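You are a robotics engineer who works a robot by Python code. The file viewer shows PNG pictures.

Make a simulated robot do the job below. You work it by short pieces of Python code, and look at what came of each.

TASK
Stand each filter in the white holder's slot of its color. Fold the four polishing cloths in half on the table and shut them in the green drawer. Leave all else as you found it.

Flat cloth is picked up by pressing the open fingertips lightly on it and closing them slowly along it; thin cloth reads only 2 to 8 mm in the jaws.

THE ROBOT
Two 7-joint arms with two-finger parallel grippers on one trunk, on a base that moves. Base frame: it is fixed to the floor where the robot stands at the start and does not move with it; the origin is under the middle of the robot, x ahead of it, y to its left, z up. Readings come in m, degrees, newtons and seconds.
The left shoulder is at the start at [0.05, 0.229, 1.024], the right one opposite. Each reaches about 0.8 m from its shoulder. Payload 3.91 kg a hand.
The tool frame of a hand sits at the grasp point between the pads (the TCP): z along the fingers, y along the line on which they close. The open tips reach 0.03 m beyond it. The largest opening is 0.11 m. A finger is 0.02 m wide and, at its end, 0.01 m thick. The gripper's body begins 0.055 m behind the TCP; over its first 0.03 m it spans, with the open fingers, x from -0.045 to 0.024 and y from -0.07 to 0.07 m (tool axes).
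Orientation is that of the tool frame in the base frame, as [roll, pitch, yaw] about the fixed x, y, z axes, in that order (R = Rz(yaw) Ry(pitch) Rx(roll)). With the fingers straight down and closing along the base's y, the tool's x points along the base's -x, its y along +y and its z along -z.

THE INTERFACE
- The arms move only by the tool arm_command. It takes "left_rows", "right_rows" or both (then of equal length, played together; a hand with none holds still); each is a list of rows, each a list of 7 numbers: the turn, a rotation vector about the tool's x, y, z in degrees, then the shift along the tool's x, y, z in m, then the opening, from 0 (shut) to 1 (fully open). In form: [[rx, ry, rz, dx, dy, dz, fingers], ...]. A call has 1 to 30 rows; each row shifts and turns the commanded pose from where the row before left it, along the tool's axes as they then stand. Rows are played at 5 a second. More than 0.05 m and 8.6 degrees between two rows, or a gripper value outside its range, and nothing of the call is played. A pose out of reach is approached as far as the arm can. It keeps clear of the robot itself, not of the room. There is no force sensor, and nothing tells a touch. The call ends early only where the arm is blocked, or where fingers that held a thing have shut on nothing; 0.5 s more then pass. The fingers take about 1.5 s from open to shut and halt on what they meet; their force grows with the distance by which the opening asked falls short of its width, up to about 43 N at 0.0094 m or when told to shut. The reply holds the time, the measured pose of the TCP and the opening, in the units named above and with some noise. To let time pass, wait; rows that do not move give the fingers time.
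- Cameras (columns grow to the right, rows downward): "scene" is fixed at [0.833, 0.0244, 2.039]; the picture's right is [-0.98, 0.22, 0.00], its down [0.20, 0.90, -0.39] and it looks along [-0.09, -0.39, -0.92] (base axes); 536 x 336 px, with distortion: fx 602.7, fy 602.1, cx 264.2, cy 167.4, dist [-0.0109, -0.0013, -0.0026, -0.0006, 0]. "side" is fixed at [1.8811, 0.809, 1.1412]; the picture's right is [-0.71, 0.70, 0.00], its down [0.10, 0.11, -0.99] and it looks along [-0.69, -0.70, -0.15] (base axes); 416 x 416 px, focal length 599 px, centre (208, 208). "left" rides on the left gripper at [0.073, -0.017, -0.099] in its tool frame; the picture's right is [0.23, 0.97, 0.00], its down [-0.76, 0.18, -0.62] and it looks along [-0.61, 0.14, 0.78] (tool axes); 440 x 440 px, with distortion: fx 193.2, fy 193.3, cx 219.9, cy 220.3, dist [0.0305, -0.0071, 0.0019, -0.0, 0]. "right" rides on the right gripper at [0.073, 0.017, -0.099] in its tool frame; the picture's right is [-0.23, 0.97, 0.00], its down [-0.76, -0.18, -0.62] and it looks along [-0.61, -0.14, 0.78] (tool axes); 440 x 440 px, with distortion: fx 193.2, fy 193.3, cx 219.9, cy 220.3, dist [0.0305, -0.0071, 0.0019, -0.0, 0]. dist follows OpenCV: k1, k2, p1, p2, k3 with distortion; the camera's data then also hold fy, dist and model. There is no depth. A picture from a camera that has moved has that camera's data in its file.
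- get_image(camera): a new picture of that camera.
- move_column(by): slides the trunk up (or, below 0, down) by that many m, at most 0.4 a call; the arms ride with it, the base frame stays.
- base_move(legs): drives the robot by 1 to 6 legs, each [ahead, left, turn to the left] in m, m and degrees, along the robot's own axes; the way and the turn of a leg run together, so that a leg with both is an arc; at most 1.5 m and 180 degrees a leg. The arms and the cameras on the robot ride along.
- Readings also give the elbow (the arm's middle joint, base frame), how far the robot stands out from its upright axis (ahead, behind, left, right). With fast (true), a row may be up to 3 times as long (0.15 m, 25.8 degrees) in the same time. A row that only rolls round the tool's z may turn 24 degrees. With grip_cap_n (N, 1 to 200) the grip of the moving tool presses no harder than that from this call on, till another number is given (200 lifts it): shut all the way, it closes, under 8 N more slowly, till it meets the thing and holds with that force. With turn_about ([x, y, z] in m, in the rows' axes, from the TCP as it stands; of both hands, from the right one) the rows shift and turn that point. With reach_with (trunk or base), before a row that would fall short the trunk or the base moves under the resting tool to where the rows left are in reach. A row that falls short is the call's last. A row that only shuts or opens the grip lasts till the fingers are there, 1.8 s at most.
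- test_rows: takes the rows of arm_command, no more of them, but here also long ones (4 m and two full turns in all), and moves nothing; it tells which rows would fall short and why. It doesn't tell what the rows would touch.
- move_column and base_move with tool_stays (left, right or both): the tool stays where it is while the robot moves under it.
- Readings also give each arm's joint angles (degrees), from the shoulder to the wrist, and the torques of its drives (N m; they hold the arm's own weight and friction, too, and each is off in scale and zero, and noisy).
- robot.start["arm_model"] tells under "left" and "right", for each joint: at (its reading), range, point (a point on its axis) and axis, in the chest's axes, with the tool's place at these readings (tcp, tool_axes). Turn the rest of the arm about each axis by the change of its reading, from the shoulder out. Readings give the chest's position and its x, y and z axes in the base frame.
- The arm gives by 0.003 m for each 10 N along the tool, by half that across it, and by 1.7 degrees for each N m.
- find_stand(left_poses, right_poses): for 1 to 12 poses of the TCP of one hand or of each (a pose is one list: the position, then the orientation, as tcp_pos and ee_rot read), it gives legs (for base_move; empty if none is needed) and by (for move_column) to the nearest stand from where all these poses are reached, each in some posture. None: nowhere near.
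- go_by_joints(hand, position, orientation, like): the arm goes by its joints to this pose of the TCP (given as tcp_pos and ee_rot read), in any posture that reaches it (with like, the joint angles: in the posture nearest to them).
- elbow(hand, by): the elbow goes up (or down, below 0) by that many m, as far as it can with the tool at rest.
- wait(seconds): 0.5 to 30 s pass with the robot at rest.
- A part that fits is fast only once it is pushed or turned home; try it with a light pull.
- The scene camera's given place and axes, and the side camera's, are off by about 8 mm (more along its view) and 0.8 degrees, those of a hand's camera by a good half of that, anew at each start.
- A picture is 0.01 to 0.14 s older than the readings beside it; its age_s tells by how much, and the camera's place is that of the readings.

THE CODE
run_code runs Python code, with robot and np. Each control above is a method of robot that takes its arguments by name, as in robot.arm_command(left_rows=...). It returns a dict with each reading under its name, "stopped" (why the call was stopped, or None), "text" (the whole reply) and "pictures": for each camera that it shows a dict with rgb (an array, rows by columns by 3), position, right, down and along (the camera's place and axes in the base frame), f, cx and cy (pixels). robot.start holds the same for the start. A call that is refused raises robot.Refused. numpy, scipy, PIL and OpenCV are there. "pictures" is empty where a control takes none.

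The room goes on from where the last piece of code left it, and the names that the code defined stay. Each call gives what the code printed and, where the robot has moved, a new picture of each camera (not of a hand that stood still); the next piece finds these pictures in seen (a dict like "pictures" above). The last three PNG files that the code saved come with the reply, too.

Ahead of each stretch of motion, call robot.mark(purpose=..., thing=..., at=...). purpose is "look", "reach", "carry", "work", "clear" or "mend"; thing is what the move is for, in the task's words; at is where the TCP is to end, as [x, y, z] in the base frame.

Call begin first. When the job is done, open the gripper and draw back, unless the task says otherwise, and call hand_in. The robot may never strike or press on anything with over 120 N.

Request:
begin()

```text
The code runs in /workdir/runs/start0.
time_s: 0.0
left_tcp_pos: [0.4988, 0.0218, 0.9482]
left_ee_rot: [179.9, 0.1, -179.5]
left_grip_width: 0.1099
left_joint angles: [103.2, 12.8, -88.2, 75.4, 101.2, -97.7, 64.0]
left_joint torques: [13.49, 0.51, 6.67, -2.1, 0.04, -0.06, 0.09]
left_elbow: [0.3479, 0.2779, 1.0942]
right_tcp_pos: [0.3329, -0.3588, 0.9183]
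right_ee_rot: [-179.9, -0.1, -179.9]
right_grip_width: 0.1099
right_joint angles: [134.1, 83.1, -119.1, 123.8, -77.7, 99.6, -139.7]
right_joint torques: [5.89, -6.54, 5.53, -1.07, -0.01, 0.0, 0.01]
right_elbow: [0.0963, -0.5349, 1.0539]
trunk travel left (down, up): [-0.244, 0.259]
robot x, y, heading: [-0.0011, -0.0, 0.1]
stands out: [0.54, 0.3, 0.34, 0.6]
chest position: [-0.0003, 0.0002, 1.0236]
chest axes: [[1.0, 0.0, 0.0], [0.0, 1.0, 0.0], [0.0, 0.0, 1.0]]
at 0 s; pictures: scene, right, left, side
```

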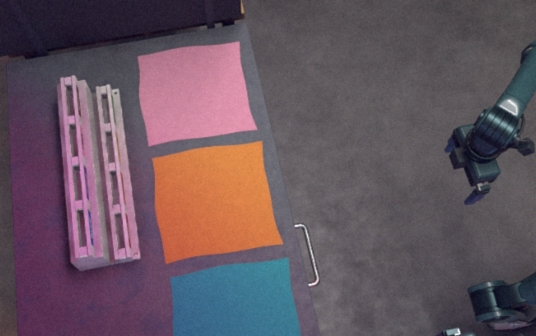

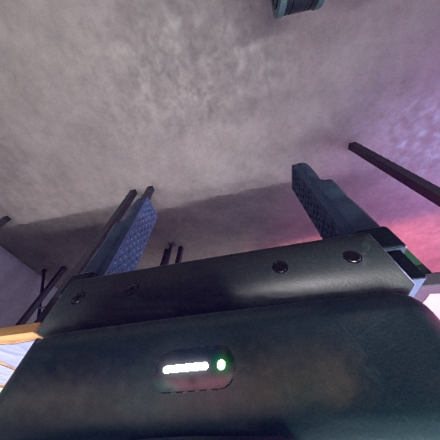

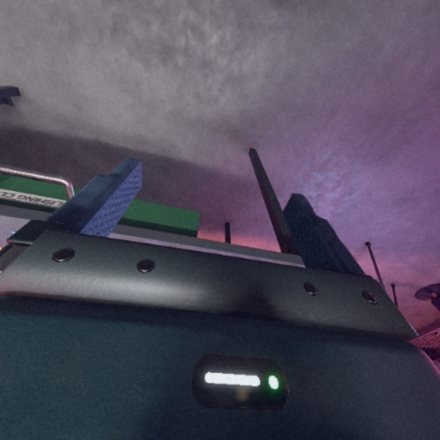

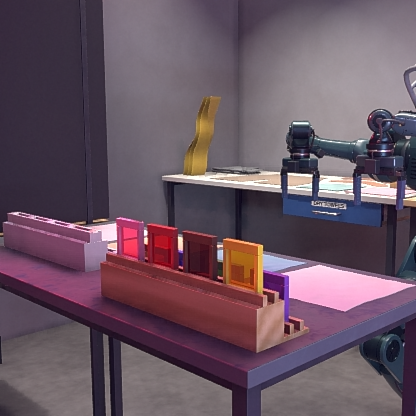

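```python
import cv2, json
from PIL import Image
print(robot.start.keys())
print(robot.start['text'])
print(json.dumps(robot.start['arm_model'], default=lambda o: np.array(o).tolist()))
for k,p in robot.start['pictures'].items():
    print(k, {a:(np.round(b,4).tolist() if a not in('rgb','model') else None) for a,b in p.items()})
def save(p,name,s=3,crop=None):
    im=p['rgb'] if isinstance(p,dict) else p
    if crop: im=im[crop[1]:crop[3],crop[0]:crop[2]]
    im=cv2.resize(im,None,fx=s,fy=s,interpolation=cv2.INTER_CUBIC)
    Image.fromarray(im).save(name)
P=robot.start['pictures']
save(P['scene'],'scene.png',3)
save(P['side'],'side.png',3)
save(P['left'],'left.png',2)
```

```text
dict_keys(['stopped', 'text', 'time_s', 'left_tcp_pos', 'left_ee_rot', 'left_grip_width', 'left_joint angles', 'left_joint torques', 'left_elbow', 'right_tcp_pos', 'right_ee_rot', 'right_grip_width', 'right_joint angles', 'right_joint torques', 'right_elbow', 'trunk travel left (down, up)', 'robot x, y, heading', 'stands out', 'chest position', 'chest axes', 'pictures', 'arm_model'])
time_s: 0.0
left_tcp_pos: [0.4988, 0.0218, 0.9482]
left_ee_rot: [179.9, 0.1, -179.5]
left_grip_width: 0.1099
left_joint angles: [103.2, 12.8, -88.2, 75.4, 101.2, -97.7, 64.0]
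left_joint torques: [13.49, 0.51, 6.67, -2.1, 0.04, -0.06, 0.09]
left_elbow: [0.3479, 0.2779, 1.0942]
right_tcp_pos: [0.3329, -0.3588, 0.9183]
right_ee_rot: [-179.9, -0.1, -179.9]
right_grip_width: 0.1099
right_joint angles: [134.1, 83.1, -119.1, 123.8, -77.7, 99.6, -139.7]
right_joint torques: [5.89, -6.54, 5.53, -1.07, -0.01, 0.0, 0.01]
right_elbow: [0.0963, -0.5349, 1.0539]
trunk travel left (down, up): [-0.244, 0.259]
robot x, y, heading: [-0.0011, -0.0, 0.1]
stands out: [0.54, 0.3, 0.34, 0.6]
chest position: [-0.0003, 0.0002, 1.0236]
chest axes: [[1.0, 0.0, 0.0], [0.0, 1.0, 0.0], [0.0, 0.0, 1.0]]
{"left": {"at": [103.18, 12.85, -88.24, 75.41, 101.18, -97.73, 63.97], "range": [[-66.0, 170.0], [-23.0, 147.0], [-147.0, 147.0], [2.0, 144.0], [-164.0, 164.0], [-115.0, 115.0], [-172.0, 172.0]], "point": [[0.05, 0.1646, 0.0], [0.05, 0.229, 0.0], [0.1383, 0.2497, 0.0207], [0.3485, 0.2784, 0.0705], [0.4082, 0.2025, 0.0873], [0.4983, 0.0215, 0.1147], [0.4984, 0.0216, 0.0597]], "axis": [[0.0, -1.0, 0.0], [-0.2281, 0.0, 0.9736], [-0.9493, -0.2223, -0.2224], [0.2346, -0.03, -0.9716], [-0.4418, 0.8871, -0.1341], [-0.895, -0.4461, -0.0027], [-0.0023, -0.0015, 1.0]], "slides": [false, false, false, false, false, false, false], "tcp": [0.4987, 0.0218, -0.0753], "tool_axes": [[-1.0, -0.0081, -0.0023], [-0.0081, 1.0, 0.0015], [0.0023, 0.0015, -1.0]]}, "right": {"at": [134.08, 83.14, -119.1, 123.83, -77.74, 99.64, -139.69], "range": [[-66.0, 170.0], [-23.0, 147.0], [-147.0, 147.0], [2.0, 144.0], [-164.0, 164.0], [-115.0, 115.0], [-172.0, 172.0]], "point": [[0.05, -0.1646, 0.0], [0.05, -0.229, 0.0], [0.058, -0.3213, 0.0077], [0.0958, -0.5347, 0.0309], [0.1801, -0.4886, 0.0509], [0.3333, -0.3582, 0.0845], [0.3332, -0.3583, 0.0295]], "axis": [[0.0, -1.0, 0.0], [0.6956, 0.0, -0.7184], [0.0859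, -0.9928, 0.0831], [-0.2609, 0.0581, 0.9636], [0.7509, 0.6395, 0.1647], [-0.6482, 0.7614, -0.001], [-0.0015, -0.0026, -1.0]], "slides": [false, false, false, false, false, false, false], "tcp": [0.333, -0.3587, -0.1055], "tool_axes": [[-1.0, -0.0017, 0.0015], [-0.0017, 1.0, -0.0026], [-0.0015, -0.0026, -1.0]]}}
scene {'position': [0.833, 0.0244, 2.039], 'right': [-0.9759, 0.2181, 0.0], 'down': [0.2004, 0.8967, -0.3946], 'along': [-0.0861, -0.3851, -0.9189], 'f': 602.7, 'cx': 264.2, 'cy': 167.4, 'fy': 602.1, 'dist': [-0.0109, -0.0013, -0.0026, -0.0006, 0.0], 'model': None, 'age_s': 0.046, 'rgb': None}
right {'position': [0.2599, -0.3408, 1.0166], 'right': [0.2253, 0.9742, -0.0035], 'down': [0.7627, -0.1742, 0.6228], 'along': [0.6062, -0.1431, -0.7823], 'f': 193.2, 'cx': 219.9, 'cy': 220.3, 'fy': 193.3, 'dist': [0.0305, -0.0071, 0.0019, -0.0, 0.0], 'model': None, 'age_s': 0.045, 'rgb': None}
left {'position': [0.4267, 0.0049, 1.0479], 'right': [-0.2352, 0.972, 0.0], 'down': [0.7585, 0.1836, 0.6253], 'along': [0.6077, 0.1471, -0.7805], 'f': 193.2, 'cx': 219.9, 'cy': 220.3, 'fy': 193.3, 'dist': [0.0305, -0.0071, 0.0019, -0.0, 0.0], 'model': None, 'age_s': 0.023, 'rgb': None}
side {'position': [1.8811, 0.809, 1.1412], 'right': [-0.7126, 0.7016, 0.0], 'down': [0.1043, 0.1059, -0.9889], 'along': [-0.6938, -0.7047, -0.1486], 'f': 598.9, 'cx': 208.0, 'cy': 208.0, 'age_s': 0.027, 'rgb': None}
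at 0 s; pictures: scene.png, side.png, left.png
```

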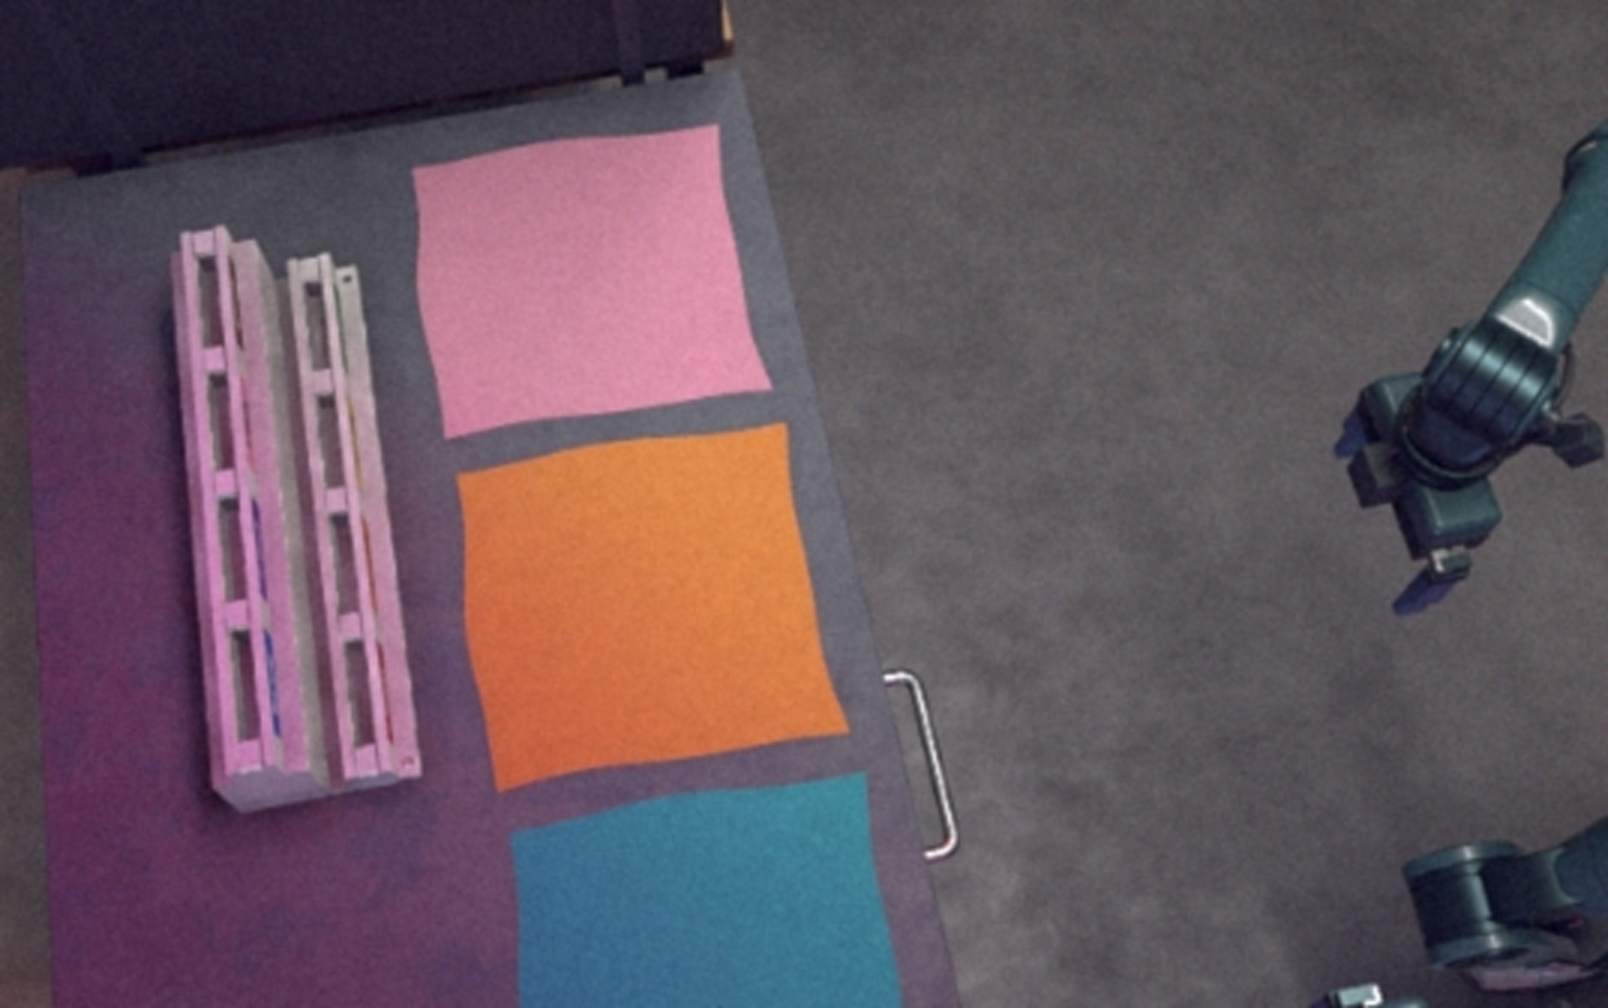

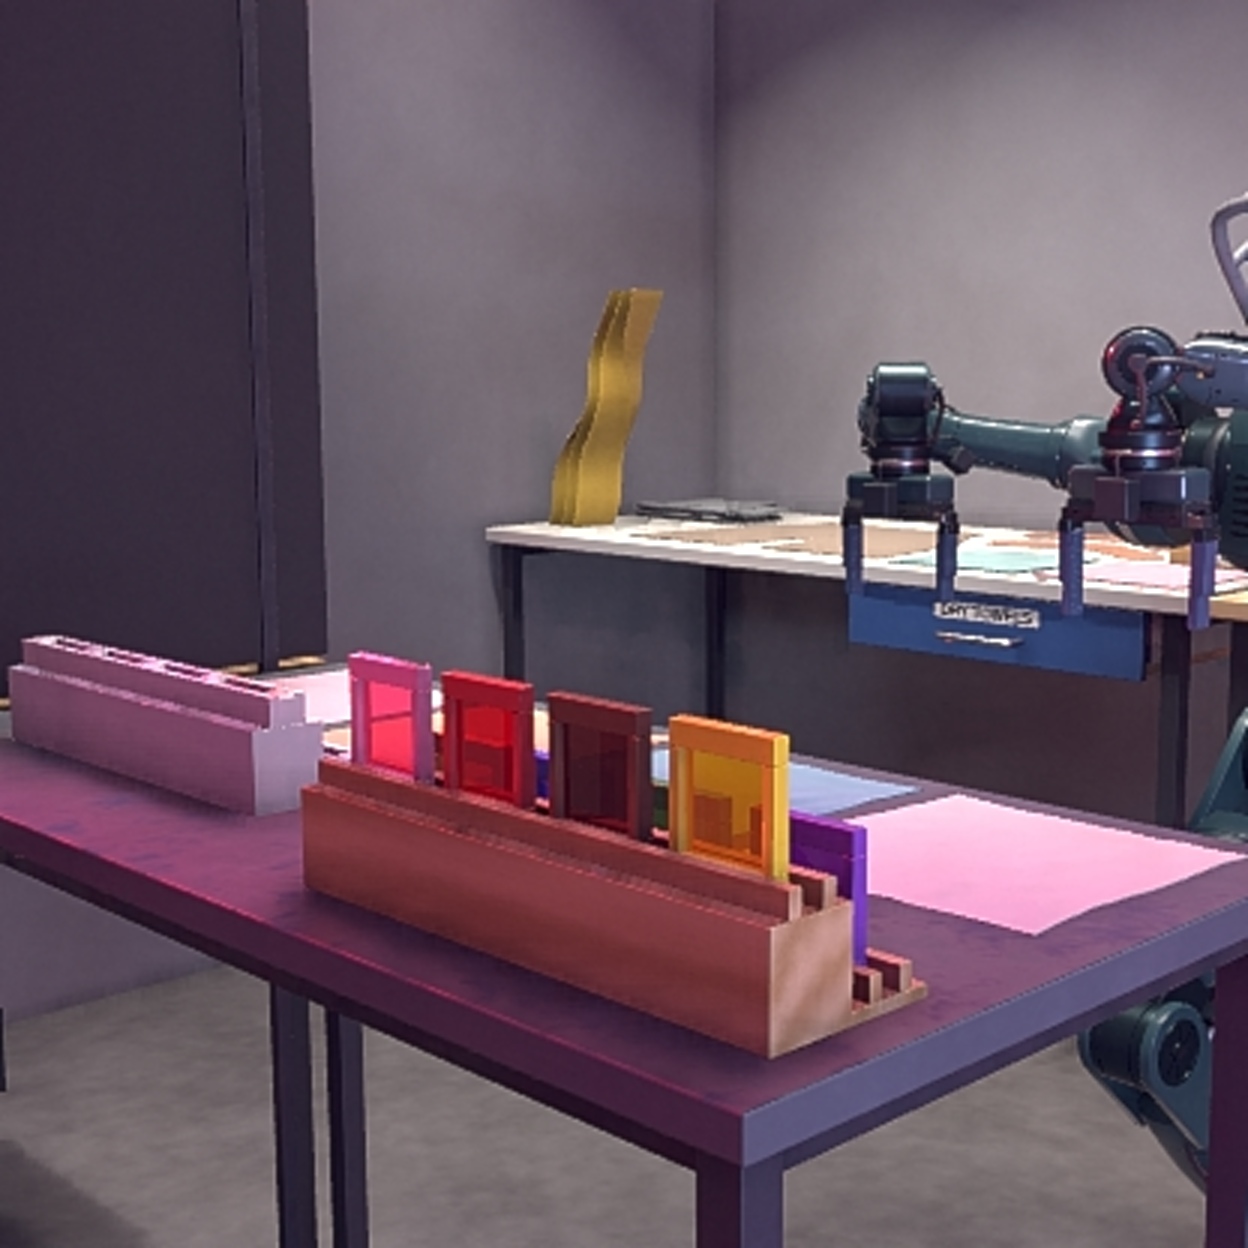

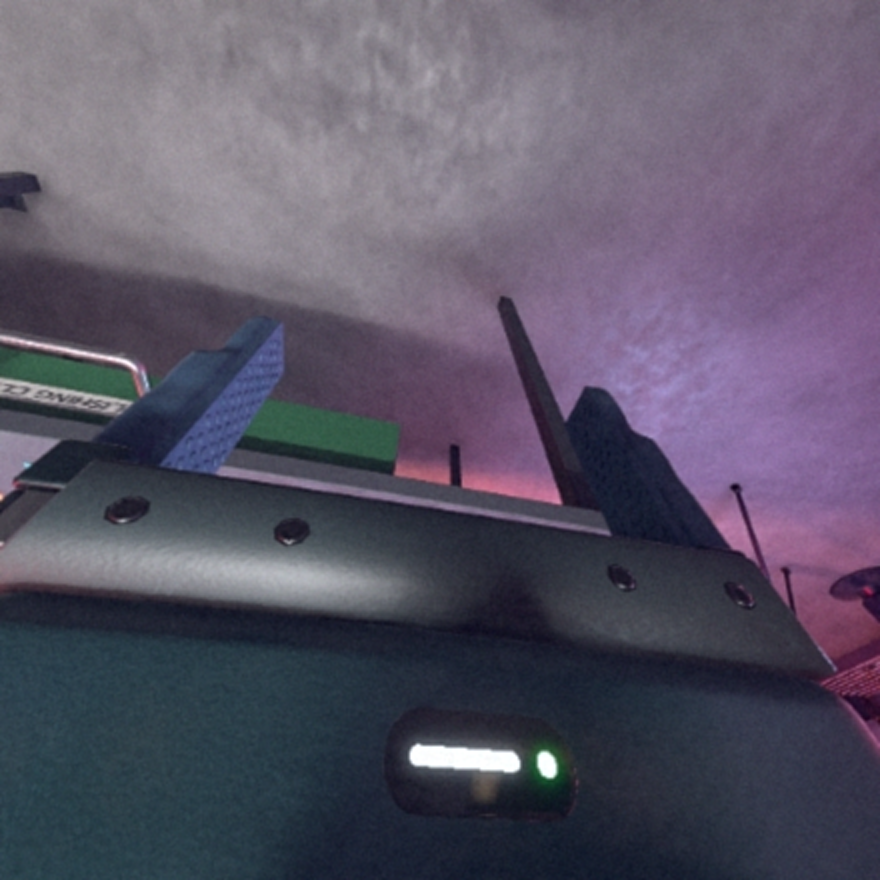

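```python
from scipy.spatial.transform import Rotation as Rot
np.set_printoptions(precision=4,suppress=True,linewidth=160)
def Kd(p):
    K=np.array([[p['f'],0,p['cx']],[0,p.get('fy',p['f']),p['cy']],[0,0,1.]])
    d=np.array(p.get('dist',[0,0,0,0,0]),float)
    return K,d
def Rc(p): return np.array([p['right'],p['down'],p['along']],float).T
def ray(p,uv):
    K,d=Kd(p)
    n=cv2.undistortPointsIter(np.array([[uv]],float),K,d,None,None,(cv2.TERM_CRITERIA_COUNT|cv2.TERM_CRITERIA_EPS,50,1e-9))[0,0]
    v=Rc(p)@np.array([n[0],n[1],1]); return np.array(p['position'],float),v/np.linalg.norm(v)
def onz(p,uv,z):
    o,v=ray(p,uv); return o+v*(z-o[2])/v[2]
def onplane(p,uv,p0,n):
    o,v=ray(p,uv); return o+v*np.dot(np.array(p0)-o,n)/np.dot(v,n)
def proj(p,X):
    K,d=Kd(p); X=np.atleast_2d(np.array(X,float))
    Xc=(X-np.array(p['position']))@Rc(p)
    return cv2.projectPoints(Xc,np.zeros(3),np.zeros(3),K,d)[0][:,0]
def tri(*obs):
    A=np.zeros((3,3));b=np.zeros(3);rs=[]
    for p,uv in obs:
        o,v=ray(p,uv);M=np.eye(3)-np.outer(v,v);A+=M;b+=M@o;rs.append((o,M))
    X=np.linalg.solve(A,b)
    return X,[round(float(np.linalg.norm(M@(X-o))),4) for o,M in rs]
def U(x,y,s=3,o=(0,0)): return ((x+.5)/s-.5+o[0],(y+.5)/s-.5+o[1])
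S=P['scene'];D=P['side']
print(tri((S,U(243,812)),(D,U(255,814))))
print(tri((S,U(213,790)),(D,U(255,737))))
print(tri((S,U(228,770)),(D,U(272,700))))
print(tri((S,U(182,233)),(D,U(23,638))))
save(S,'a.png',6,(40,60,160,180));save(S,'b.png',6,(40,160,160,280));save(D,'c.png',6,(0,195,210,300))
```

```text
(array([ 1.1419, -0.3502,  0.7929]), [0.0021, 0.0021])
(array([ 1.1427, -0.3494,  0.8544]), [0.0044, 0.0044])
(array([ 1.1248, -0.3524,  0.8804]), [0.0046, 0.0046])
(array([ 1.119 , -0.7719,  0.8806]), [0.0028, 0.0028])
at 0 s; pictures: a.png, b.png, c.png
```

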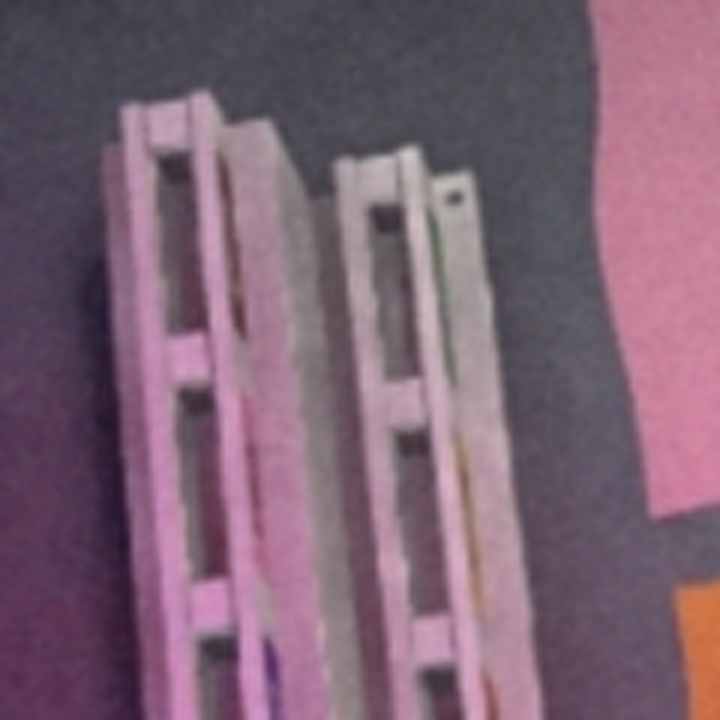

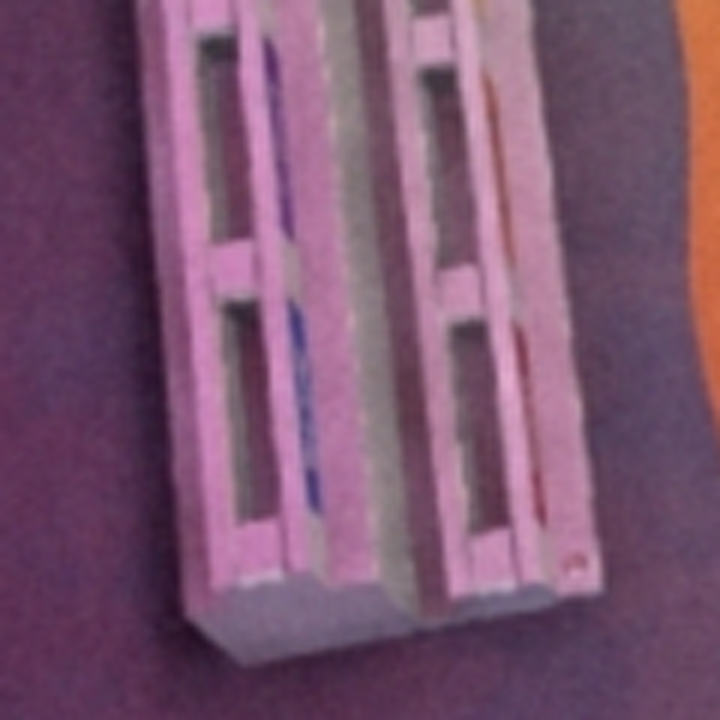

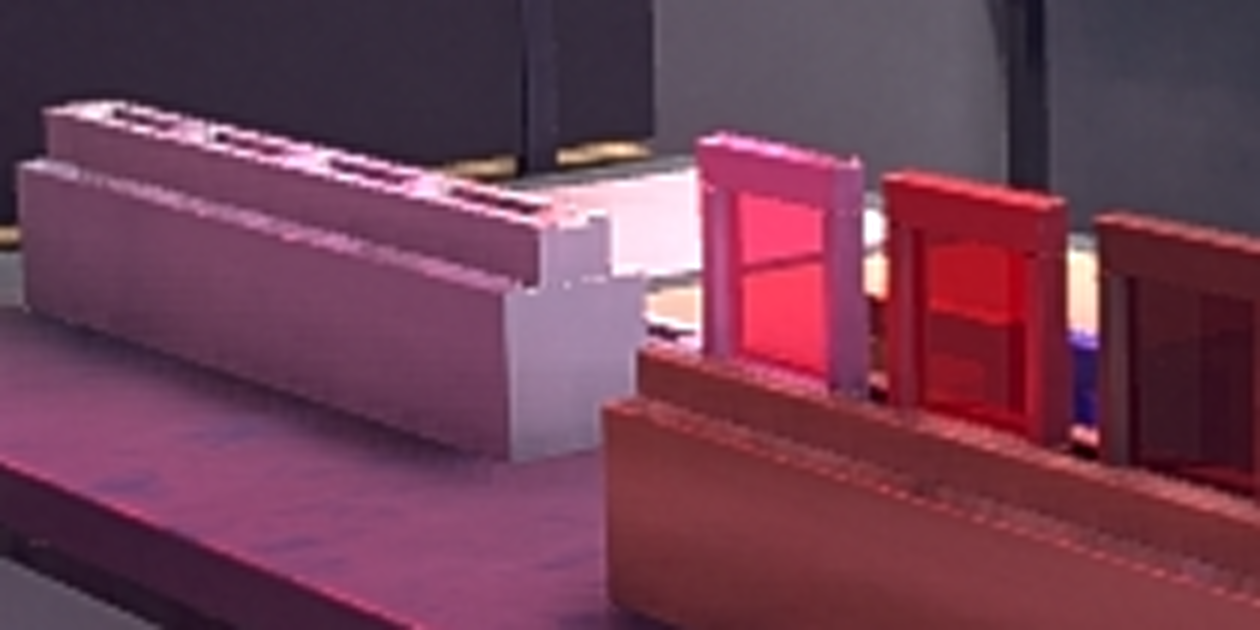

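```python
zt=0.793
for n,pts in dict(pink=[(414,168),(718,126),(772,389),(446,438)],orange=[(457,474),(786,423),(850,732),(498,792)],teal=[(511,832),(865,771),(900,1005),(520,1005)],table=[(20,187),(738,68),(960,1005),(52,1005)]).items():
    print(n,[onz(S,U(*q),zt)[:2].round(3).tolist() for q in pts])
for n,pts in dict(teal=[(920,789)],pink2=[(955,796),(1246,858),(1036,935)],table=[(745,1112),(0,813),(1246,883),(1100,817)],rack=[(305,888),(772,1057),(928,995)]).items():
    print(n,[onz(D,U(*q),zt)[:2].round(3).tolist() for q in pts])
for z in (0.70,0.72,0.74):
  print('handle',[onz(S,U(*q),z).round(3).tolist() for q in [(886,680),(912,679),(950,848),(926,855)]])
L=P['left']
print('handle',tri((S,U(950,848)),(L,U(138,362,2))))
save(D,'c.png',6,(90,205,320,360))
save(L,'a.png',6,(0,140,220,250))
```

```text
pink [[0.953, -0.855], [0.703, -0.841], [0.712, -0.595], [0.963, -0.608]]
orange [[0.959, -0.577], [0.707, -0.564], [0.716, -0.316], [0.967, -0.327]]
teal [[0.963, -0.297], [0.712, -0.286], [0.727, -0.124], [0.976, -0.179]]
table [[1.268, -0.907], [0.675, -0.894], [0.687, -0.115], [1.283, -0.247]]
teal [[0.713, -0.036]]
pink2 [[0.712, -0.003], [0.716, 0.245], [0.966, 0.235]]
table [[1.285, 0.283], [1.28, -0.486], [0.773, 0.273], [0.688, 0.113]]
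rack [[1.226, -0.157], [1.226, 0.249], [1.098, 0.251]]
handle [[0.67, -0.376, 0.7], [0.65, -0.372, 0.7], [0.655, -0.238, 0.7], [0.674, -0.237, 0.7]]
handle [[0.673, -0.37, 0.72], [0.653, -0.366, 0.72], [0.657, -0.234, 0.72], [0.676, -0.233, 0.72]]
handle [[0.675, -0.364, 0.74], [0.656, -0.36, 0.74], [0.66, -0.23, 0.74], [0.678, -0.229, 0.74]]
handle (array([ 0.6584, -0.2321,  0.7155]), [0.0029, 0.0029])
at 0 s; pictures: c.png, a.png
```

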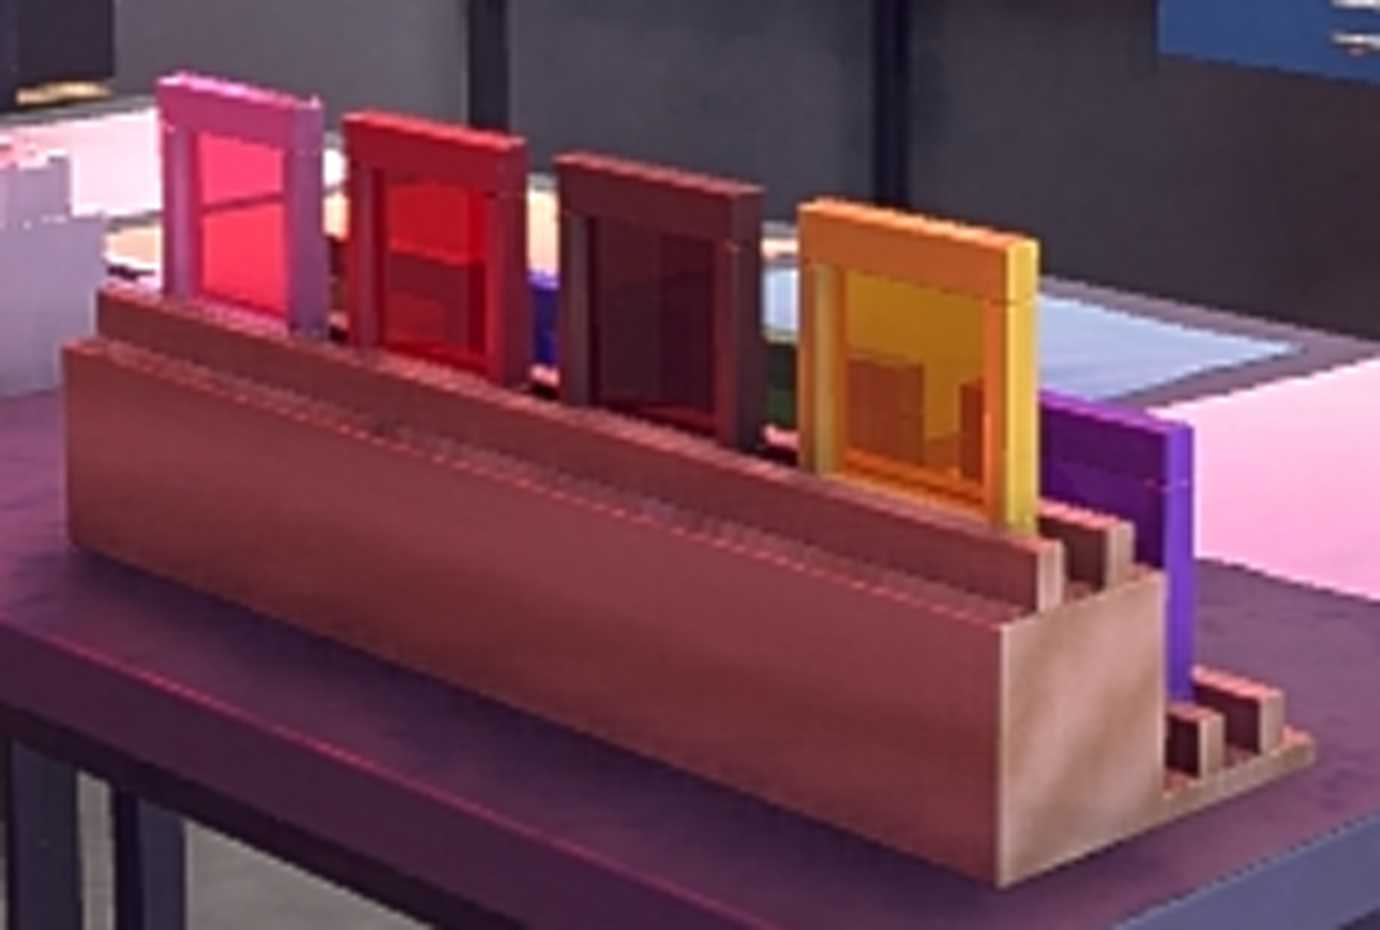

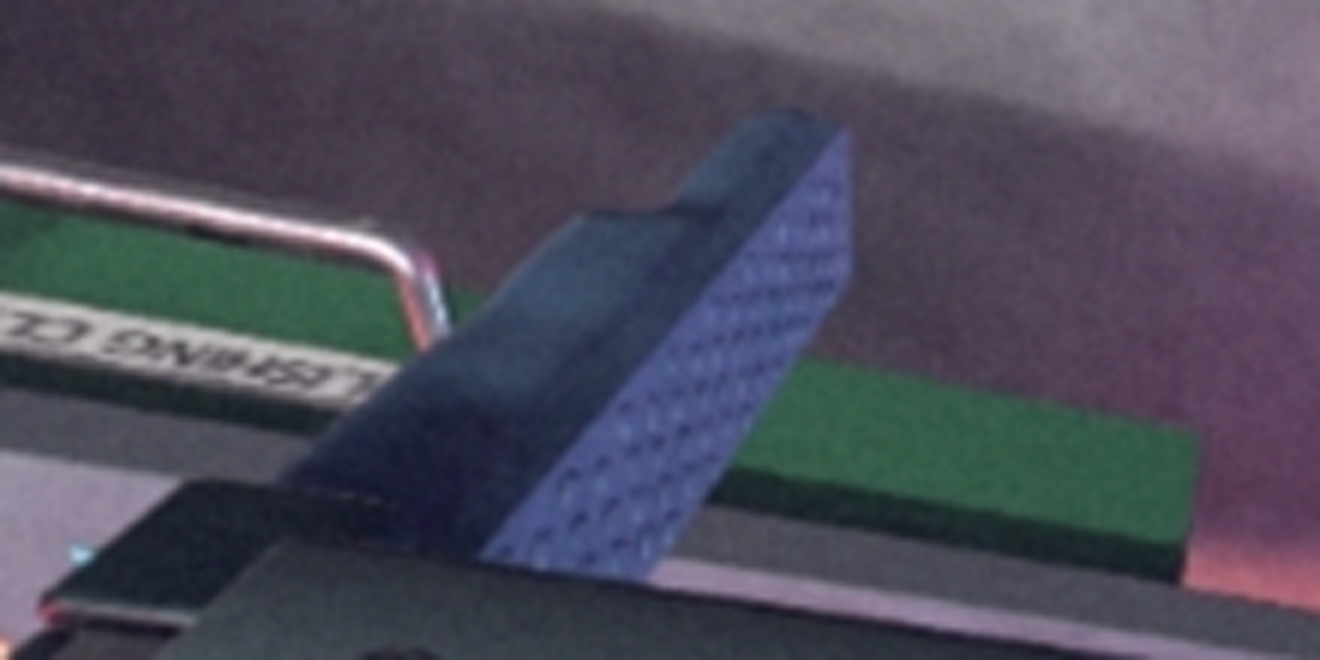

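```python
R_=P['right']
print('wheel',onz(R_,(297,14),0.05),onz(R_,(275,16),0.05),onz(R_,(322,5),0.05))
for y in (0.0,0.05,0.1):
  print('knee',onplane(D,U(1165,1045),[0,y,0],[0,1,0]),onplane(D,U(1080,1050),[0,y,0],[0,1,0]),onplane(D,U(1195,820),[0,y,0],[0,1,0]), onplane(D,U(1195,520),[0,y,0],[0,1,0]))
for uv in [(503,300),(455,447),(737,488),(786,570)]:
  print('leg L',onz(L,U(*uv,2),0))
for uv in [(133,192),(150,188),(352,147),(168,245),(180,248),(63,268),(44,270),(7,218)]:
  print('leg R',onz(R_,uv,0))
print('drawer', [onplane(L,U(*q,6,(0,140)),[0.69,0,0],[1,0,0]) for q in [(1198,435),(1190,548),(1183,585)]])
def pose_pitch(pitch,yaw=0):
    # tool z pitched forward from straight down by pitch deg; yaw about the vertical
    R0=np.array([[-1,0,0],[0,1,0],[0,0,-1.]])
    return Rot.from_euler('z',yaw,degrees=True).as_matrix()@Rot.from_euler('y',-pitch,degrees=True).as_matrix()@R0
def eul(R): return Rot.from_matrix(R).as_euler('xyz',degrees=True)
def Rm(e): return Rot.from_euler('xyz',e,degrees=True).as_matrix()
for pt in (0,30,45,60,80):
    e=eul(pose_pitch(pt)).tolist()
    r=robot.find_stand(left_poses=[[1.19,0.1,0.92]+e,[1.19,0.1,1.0]+e])
    print(pt,r['text'])
save(D,'c.png',5,(300,40,416,416)); save(R_,'a.png',2)
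```

```text
wheel [ 0.1903 -0.0585  0.05  ] [ 0.1777 -0.1315  0.05  ] [0.1883 0.0219 0.05  ]
knee [0.3572 0.     0.4862] [0.5119 0.     0.5247] [0.3193 0.     0.7013] [0.347  0.     0.9908]
knee [0.4514 0.05   0.5267] [0.5965 0.05   0.5628] [0.4158 0.05   0.7285] [0.4418 0.05   1.0001]
knee [0.5456 0.1    0.5672] [0.6811 0.1    0.6009] [0.5124 0.1    0.7556] [0.5366 0.1    1.0094]
leg L [0.7318 0.2517 0.    ]
leg L [1.2563 0.2589 0.    ]
leg L [1.1975 1.345  0.    ]
leg L [1.6024 1.923  0.    ]
leg R [ 0.7196 -0.9861  0.    ]
leg R [ 0.717  -0.8752  0.    ]
leg R [0.7312 0.2373 0.    ]
leg R [ 1.1907 -0.9578  0.    ]
leg R [ 1.2414 -0.8819  0.    ]
leg R [ 1.2457 -1.8941  0.    ]
leg R [ 1.232  -2.0605  0.    ]
leg R [ 0.7167 -1.8744  0.    ]
drawer [array([0.69  , 0.0204, 0.6941]), array([0.69  , 0.0231, 0.7573]), array([0.69  , 0.0224, 0.7753])]
0 legs: [[0.825, 0.6, 0.0], [0.0, 0.0, -90.0]]
by: 0.1
30 legs: [[0.45, 0.0, 0.0], [0.0, 0.0, -30.0]]
by: 0.1
45 legs: [[0.45, 0.0, 0.0], [0.0, 0.0, -30.0]]
by: 0.0
60 legs: [[0.45, 0.0, 0.0], [0.0, 0.0, -15.0]]
by: 0.0
80 legs: [[0.45, 0.0, 0.0], [0.0, 0.0, -15.0]]
by: 0.0
at 0 s; pictures: scene, side, c.png, a.png
```

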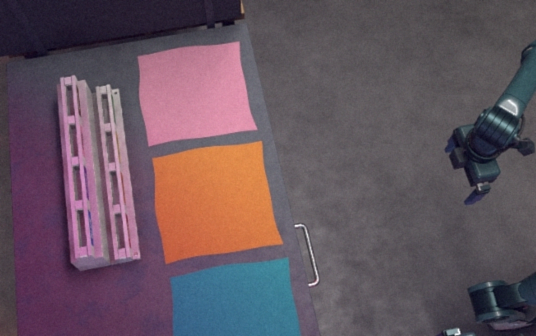

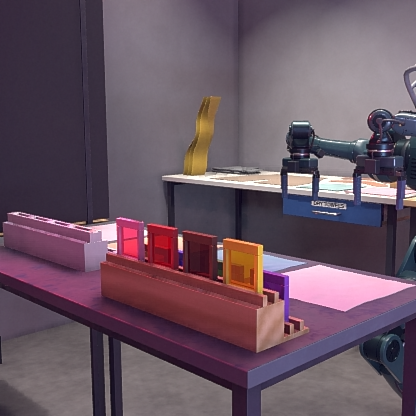

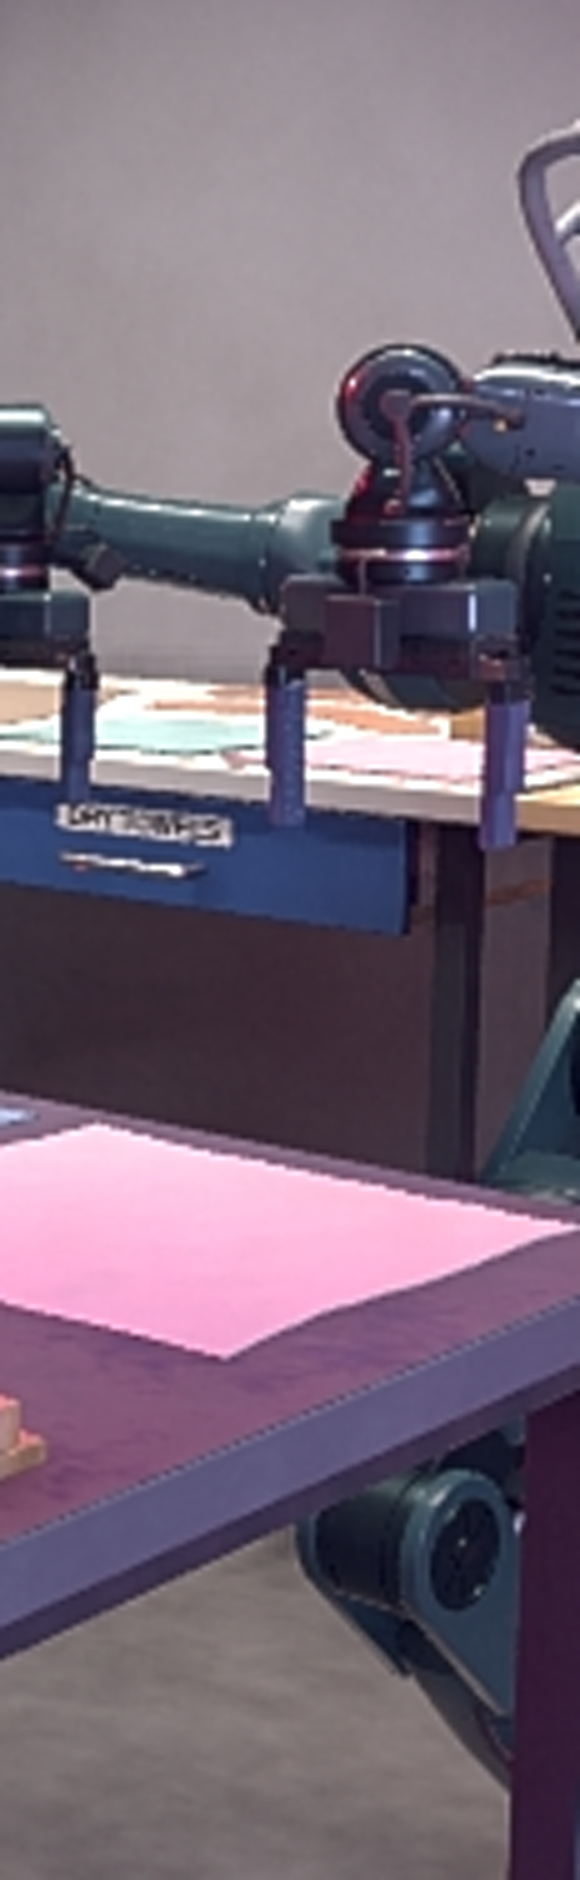

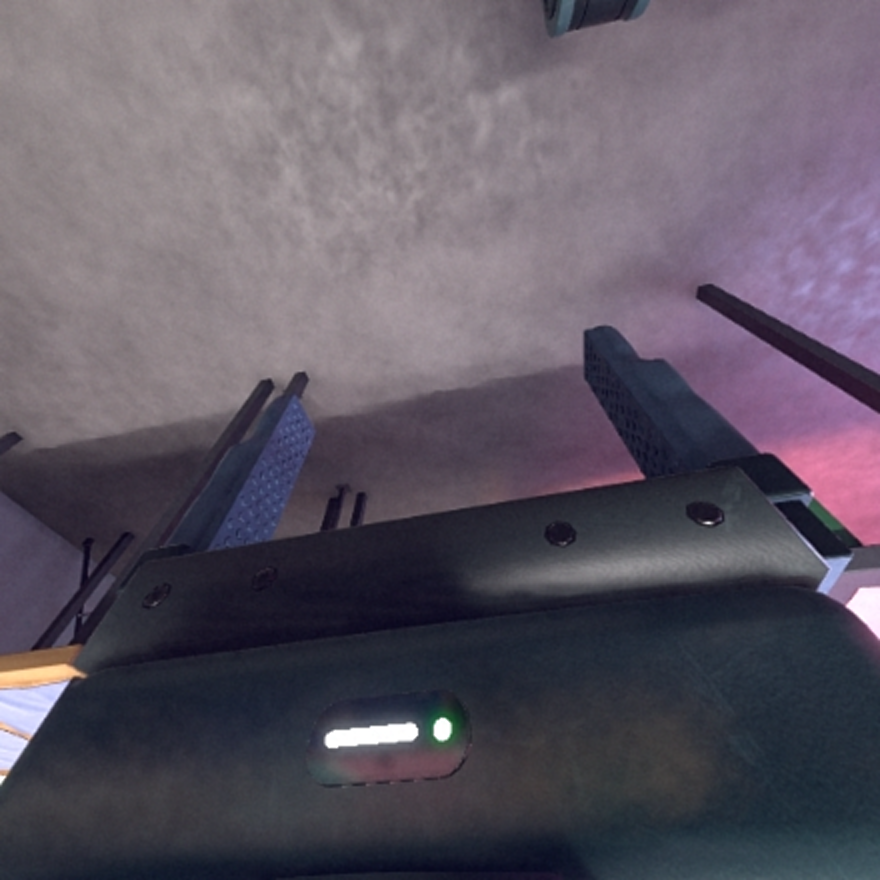

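```python
from scipy.optimize import least_squares
AM=robot.start['arm_model']
def fk(h,q):
    m=AM[h];R=np.eye(3);t=np.zeros(3);pts=[]
    for i in range(7):
        a=np.array(m['axis'][i]);a=a/np.linalg.norm(a);p=np.array(m['point'][i])
        pts.append(R@p+t)
        Ri=Rot.from_rotvec(a*np.radians(q[i]-m['at'][i])).as_matrix()
        t=t+R@(p-Ri@p);R=R@Ri
    return R@np.array(m['tcp'])+t, R@np.array(m['tool_axes']).T, pts
print(fk('right',AM['right']['at'])[:2])
def ik(h,pos,R,base=(0,0,0),cz=1.0236,q0=None):
    Rb=Rot.from_euler('z',base[2],degrees=True).as_matrix()
    pl=Rb.T@(np.array(pos)-[base[0],base[1],cz]);Rl=Rb.T@R
    rg=np.array(AM[h]['range']);q0=np.array(AM[h]['at'] if q0 is None else q0,float)
    q0=np.clip(q0,rg[:,0]+4,rg[:,1]-4)
    def f(q):
        p,Rr,_=fk(h,q)
        return np.r_[(p-pl)*1000,Rot.from_matrix(Rl.T@Rr).as_rotvec()*200,(q-q0)*0.003]
    s=least_squares(f,q0,bounds=(rg[:,0]+3,rg[:,1]-3))
    return s.x,np.linalg.norm(s.fun[:6])
FL=Rot.from_euler('z',180,degrees=True).as_matrix()
Rf=pose_pitch(55)@FL
print(Rf,eul(Rf))
q0=np.array(AM['right']['at']);q0[6]=40
for base in [(0.43,-0.03,0),(0.43,0.0,15),(0.42,-0.02,25)]:
  print(base)
  for nm,x,z,ys in [('rackR',1.19,0.93,(-0.1,0,0.095,0.19)),('rackF',1.12,0.87,(-0.1,0,0.095,0.19)),('holdR',1.11,0.95,(-0.41,-0.51,-0.61,-0.71)),('holdF',1.04,0.89,(-0.41,-0.51,-0.61,-0.71))]:
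    for y in ys:
        q,e=ik('right',[x,y,z],Rf,base,q0=q0)
        print('  ',nm,y,round(e,1),q.round(0))
```

```text
(array([ 0.333 , -0.3587, -0.1055]), array([[-1.    , -0.0017, -0.0015],
       [-0.0017,  1.    , -0.0026],
       [ 0.0015, -0.0026, -1.    ]]))
[[ 0.5736  0.      0.8192]
 [ 0.     -1.      0.    ]
 [ 0.8192  0.     -0.5736]] [180. -55.   0.]
(0.43, -0.03, 0)
   rackR -0.1 0.0 [ 102.    4. -116.   46. -111.   42.   62.]
   rackR 0 0.7 [  92.  -20.  -93.   10. -121.   46.   45.]
   rackR 0.095 43.7 [  90.  -20.  -90.   22. -134.   46.   58.]
   rackR 0.19 98.4 [  89.  -20.  -90.   31. -140.   44.   66.]
   rackF -0.1 0.0 [  97.   16. -110.   74. -135.   53.   83.]
   rackF 0 0.0 [  98.   -2. -114.   59. -128.   53.   85.]
   rackF 0.095 3.7 [  85.  -20.  -90.   32. -144.   57.   69.]
   rackF 0.19 63.9 [  83.  -20.  -90.   39. -148.   53.   75.]
   holdR -0.41 0.0 [ 110.   54. -114.   78. -108.   35.   38.]
   holdR -0.51 0.0 [ 107.   58. -112.   64.  -85.   33.    8.]
   holdR -0.61 0.0 [ 97.  55. -98.  37. -64.  41. -28.]
   holdR -0.71 35.3 [  97.   45. -142.    8.    0.   45.  -56.]
   holdF -0.41 0.0 [ 106.   67. -115.   98. -128.   36.   55.]
   holdF -0.51 0.0 [ 110.   71. -121.   85. -104.   26.   26.]
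   holdF -0.61 0.0 [ 101.   72. -110.   65.  -68.   28.  -17.]
   holdF -0.71 0.0 [ 86.  59. -88.  22. -47.  47. -55.]
(0.43, 0.0, 15)
   rackR -0.1 0.0 [ 106.   37. -113.   75. -127.   51.   73.]
   rackR 0 0.0 [ 104.   21. -115.   64. -123.   53.   77.]
   rackR 0.095 0.0 [ 102.    2. -120.   43. -112.   52.   74.]
   rackR 0.19 20.7 [  93.  -20. -117.    8. -106.   48.   58.]
   rackF -0.1 0.0 [ 100.   45. -112.   95. -142.   59.   87.]
   rackF 0 0.0 [  99.   28. -112.   85. -139.   63.   92.]
   rackF 0.095 0.0 [  99.   10. -115.   69. -132.   63.   93.]
   rackF 0.19 0.0 [  97.  -11. -123.   41. -117.   57.   87.]
   holdR -0.41 0.0 [ 125.   83. -123.   89. -110.   41.   30.]
   holdR -0.51 0.0 [ 126.   86. -123.   72.  -90.   39.    2.]
   holdR -0.61 0.0 [ 113.   80. -113.   44.  -61.   43.  -33.]
   holdR -0.71 32.7 [  99.   68. -112.    8.  -31.   51.  -59.]
   holdF -0.41 0.0 [ 131.   99. -130.  105. -124.   43.   36.]
   holdF -0.51 0.0 [ 133.  103. -127.   90. -104.   40.    6.]
   holdF -0.61 0.0 [ 140.  100. -132.   67.  -81.   42.  -24.]
   holdF -0.71 0.0 [ 84.  77. -94.  14. -33.  55. -66.]
(0.42, -0.02, 25)
   rackR -0.1 0.0 [ 109.   50. -116.   83. -130.   55.   76.]
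   rackR 0 0.0 [ 106.   34. -116.   73. -127.   58.   81.]
   rackR 0.095 0.0 [ 104.   16. -119.   55. -119.   57.   80.]
   rackR 0.19 4.3 [  94.  -12. -126.    8.  -98.   52.   59.]
   rackF -0.1 0.0 [ 104.   57. -116.  101. -144.   62.   90.]
   rackF 0 0.0 [ 101.   40. -114.   92. -140.   67.   95.]
   rackF 0.095 0.0 [ 100.   22. -115.   76. -134.   67.   97.]
   rackF 0.19 0.0 [  99.    2. -121.   52. -122.   62.   93.]
   holdR -0.41 0.0 [ 134.  100. -120.   95. -117.   52.   26.]
   holdR -0.51 0.0 [ 136.  103. -116.   79. -104.   51.    1.]
   holdR -0.61 0.0 [ 139.   98. -118.   53.  -86.   51.  -26.]
   holdR -0.71 21.6 [ 109.   80. -116.    8.  -37.   54.  -61.]
   holdF -0.41 0.0 [ 133.  117. -121.  110. -126.   53.   27.]
   holdF -0.51 0.0 [ 133.  120. -114.   95. -111.   51.    2.]
   holdF -0.61 0.0 [ 137.  116. -111.   72.  -97.   53.  -23.]
   holdF -0.71 0.0 [ 149.  101. -121.   31.  -77.   57.  -54.]
at 0 s; pictures: none, as the robot has not moved
```

```python
from scipy.spatial.transform import Slerp
ST={'last':robot.start}
CMD={h:[np.array(robot.start[h+'_tcp_pos']),Rm(robot.start[h+'_ee_rot']),1.0] for h in('left','right')}
def meas(h,r=None):
    r=r or ST['last']; return np.array(r[h+'_tcp_pos']),Rm(r[h+'_ee_rot'])
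def sync(h=None):
    for k in ([h] if h else ['left','right']):
        p,R=meas(k);CMD[k][0]=p;CMD[k][1]=R
def dense(start,wps,blend=0.04,n=60):
    # wps: (pos,R,grip[,speed]); corners are rounded
    W=[(np.array(start[0],float),start[1],start[2],None)]
    for w in wps:
        W.append((np.array(w[0],float) if w[0] is not None else W[-1][0], w[1] if w[1] is not None else W[-1][1], w[2] if len(w)>2 and w[2] is not None else W[-1][2], w[3] if len(w)>3 else None))
    Pp=np.array([w[0] for w in W]);m=len(W)-1
    s=np.linspace(0,m,n*m+1)
    pos=np.array([np.interp(s,np.arange(m+1),Pp[:,k]) for k in range(3)]).T
    for i in range(1,m):
        l0=np.linalg.norm(Pp[i]-Pp[i-1]);l1=np.linalg.norm(Pp[i+1]-Pp[i])
        if l0<1e-6 or l1<1e-6: continue
        b=blend[i-1] if hasattr(blend,'__len__') else blend
        if b<=0: continue
        a0=min(b/l0,0.5);a1=min(b/l1,0.5)
        A=Pp[i]+(Pp[i-1]-Pp[i])*a0;B=Pp[i]+(Pp[i+1]-Pp[i])*a1
        mk=(s>=i-a0)&(s<=i+a1);t=np.where(s[mk]<i,0.5*(s[mk]-i+a0)/a0,0.5+0.5*(s[mk]-i)/a1)[:,None]
        pos[mk]=(1-t)**2*A+2*t*(1-t)*Pp[i]+t*t*B
    rot=Slerp(np.arange(m+1),Rot.from_matrix([w[1] for w in W]))(s)
    g=np.interp(s,np.arange(m+1),[w[2] for w in W])
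    sp=np.array([W[min(int(x)+1,m)][3] or 9 for x in s[:-1]+1e-9])
    return pos,rot,g,sp
def timing(pos,rot,g,sp,v=0.042,w=7.5,acc=0.45):
    dp=np.linalg.norm(np.diff(pos,axis=0),axis=1);da=np.degrees((rot[:-1].inv()*rot[1:]).magnitude());dg=np.abs(np.diff(g))
    ds=np.maximum(np.maximum(dp/v,da/w),dg/0.15)+1e-9
    cap=np.minimum(1,ds/np.maximum(dp/sp,1e-12))
    u=np.r_[cap[0],np.minimum(cap[:-1],cap[1:]),cap[-1]];u[0]=min(u[0],.15);u[-1]=min(u[-1],.1)
    for i in range(len(ds)): u[i+1]=min(u[i+1],np.sqrt(u[i]**2+2*acc*ds[i]))
    for i in range(len(ds)-1,-1,-1): u[i]=min(u[i],np.sqrt(u[i+1]**2+2*acc*0.7*ds[i]))
    return np.r_[0,np.cumsum(2*ds/(u[:-1]+u[1:]))]
def mkrows(spec,blend=0.04,v=0.042,w=7.5,N=None,lock=False):
    dd={h:dense(CMD[h],wp,blend) for h,wp in spec.items()}
    T={h:timing(*d,v=v,w=w) for h,d in dd.items()}
    if lock:
        dt=np.max([np.diff(t) for t in T.values()],axis=0);T={h:np.r_[0,np.cumsum(dt)] for h in T}
    N=max(N or 1,int(np.ceil(max(t[-1] for t in T.values()))))
    out={};end={}
    for h,(pos,rot,g,sp) in dd.items():
        t=T[h];tt=np.linspace(0,t[-1],N+1);tt[-1]=t[-1]
        pp=np.array([np.interp(tt,t,pos[:,k]) for k in range(3)]).T;rr=Slerp(t,rot)(tt);gg=np.interp(tt,t,g)
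        rows=[]
        for i in range(N):
            rows.append([*map(float,np.degrees((rr[i].inv()*rr[i+1]).as_rotvec())),*map(float,rr[i].inv().apply(pp[i+1]-pp[i])),float(np.clip(gg[i+1],0,1))])
        out[h+'_rows']=rows;end[h]=[pp[-1],rr[-1].as_matrix(),float(gg[-1])]
    return out,end,N
def status(r,hs=('left','right')):
    print('t',r['time_s'],'stopped',r['stopped'],'base',r['robot x, y, heading'],'chest z',r['chest position'][2])
    for h in hs:
        p,R=meas(h,r)
        print(' ',h,p,r[h+'_ee_rot'],'w',r[h+'_grip_width'],'err mm',((p-CMD[h][0])*1000).round(1),'deg',np.degrees(Rot.from_matrix(R@CMD[h][1].T).as_rotvec()).round(1),'q',np.round(r[h+'_joint angles']).astype(int).tolist())
def test(spec,**k):
    rows,end,N=mkrows(spec,**k)
    if N>30:
        rows,end,N=mkrows(spec,**{**k,'v':0.042*N/24,'w':7.5*N/24})
    t=robot.test_rows(**rows);print(N,'rows:',t['text']);return t
def go(spec,hold=0,cap=None,quiet=False,**k):
    rows,end,N=mkrows(spec,**k)
    for key in rows: rows[key]+= [[0,0,0,0,0,0,rows[key][-1][6]]]*hold
    N+=hold
    nch=int(np.ceil(N/30));cut=np.linspace(0,N,nch+1).astype(int)
    for a,b in zip(cut[:-1],cut[1:]):
        r=robot.arm_command(**{key:v[a:b] for key,v in rows.items()},**({'grip_cap_n':cap} if cap else {}))
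        ST['last']=r
        if r['stopped']: break
    for h in end: CMD[h]=end[h]
    if not quiet or r['stopped']: status(r,tuple(spec))
    if r['stopped']:
        print(r['text'])
        for h in end: sync(h)
    return r
def RZ(a): return Rot.from_euler('z',a,degrees=True).as_matrix()
Rv=RZ(-20)@Rf
Rmid=RZ(-10)@pose_pitch(27)@RZ(90)
spec0={'right':[([0.39,-0.30,0.975],Rmid,0.9),([0.446,-0.237,1.03],Rv,0.8)],'left':[([0.30,0.36,0.95],pose_pitch(0),1.0)]}
t=test(spec0)
print(t.keys())
```

```text
30 rows: every row is in reach
dict_keys(['stopped', 'text', 'every row is in reach', 'pictures'])
at 0 s; pictures: scene, side
```

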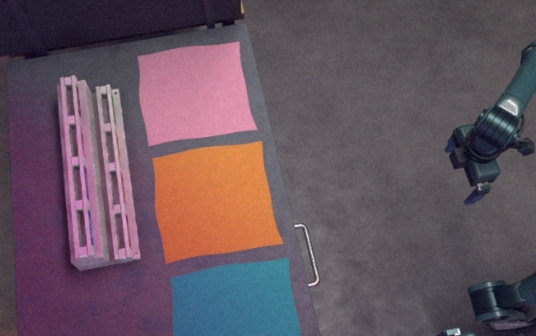

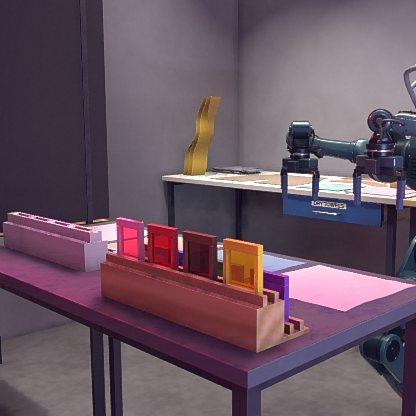

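```python
def pic(cam,n=1):
    ps=[robot.get_image(camera=cam)['pictures'][cam] for _ in range(n)]
    p=dict(ps[-1])
    p['rgb']=np.mean([q['rgb'].astype(float) for q in ps],0).round().astype(np.uint8)
    for k in('position','right','down','along'): p[k]=np.mean([q[k] for q in ps],0)
    return p
S0=pic('scene',8);D0=pic('side',4)
robot.mark(purpose='reach',thing='filters',at=[0.95,-0.10,1.03])
r=go(spec0)
if not r['stopped']:
    th=np.radians(20);leg=RZ(-10)@np.array([0.45,-0.03,0])/np.sinc(th/2/np.pi)
    r=robot.base_move(legs=[[float(leg[0]),float(leg[1]),20]]);ST['last']=r;print(r['text']);sync()
```

```text
t 6.5 stopped None base [-0.0011, -0.0, 0.1] chest z 1.0237
  right [ 0.446  -0.2367  1.0294] [-180.0, -55.1, -20.2] w 0.0889 err mm [ 0.   0.3 -0.6] deg [-0.  -0.1 -0.2] q [133, 53, -110, 133, -116, 91, 96]
  left [0.3003 0.3595 0.9504] [179.9, 0.1, 179.9] w 0.1099 err mm [ 0.3 -0.5  0.4] deg [ 0.1 -0.1 -0.1] q [104, 87, -79, 128, 106, -109, 43]
time_s: 9.3
left_tcp_pos: [0.6056, 0.4101, 0.9504]
left_ee_rot: [179.9, 0.1, -160.0]
left_grip_width: 0.1099
left_joint angles: [103.9, 87.3, -78.6, 127.6, 106.5, -109.4, 43.1]
left_joint torques: [4.5, -1.95, 5.78, -2.29, -0.01, -0.05, 0.12]
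left_elbow: [0.34, 0.503, 1.0358]
right_tcp_pos: [0.9465, -0.1001, 1.0296]
right_ee_rot: [179.9, -55.1, 0.1]
right_grip_width: 0.0889
right_joint angles: [132.7, 53.4, -109.7, 133.3, -116.4, 90.8, 96.4]
right_joint torques: [8.33, -2.68, 5.01, -2.44, -0.96, 0.09, 0.03]
right_elbow: [0.7961, -0.4001, 1.1539]
trunk travel left (down, up): [-0.244, 0.259]
robot x, y, heading: [0.4461, -0.0308, 20.1]
stands out: [0.49, 0.3, 0.6, 0.53]
chest position: [0.4467, -0.0307, 1.0236]
chest axes: [[0.9395, 0.3426, 0.0003], [-0.3426, 0.9395, -0.0001], [-0.0003, 0.0, 1.0]]
at 9 s; pictures: scene, right, left, side
```

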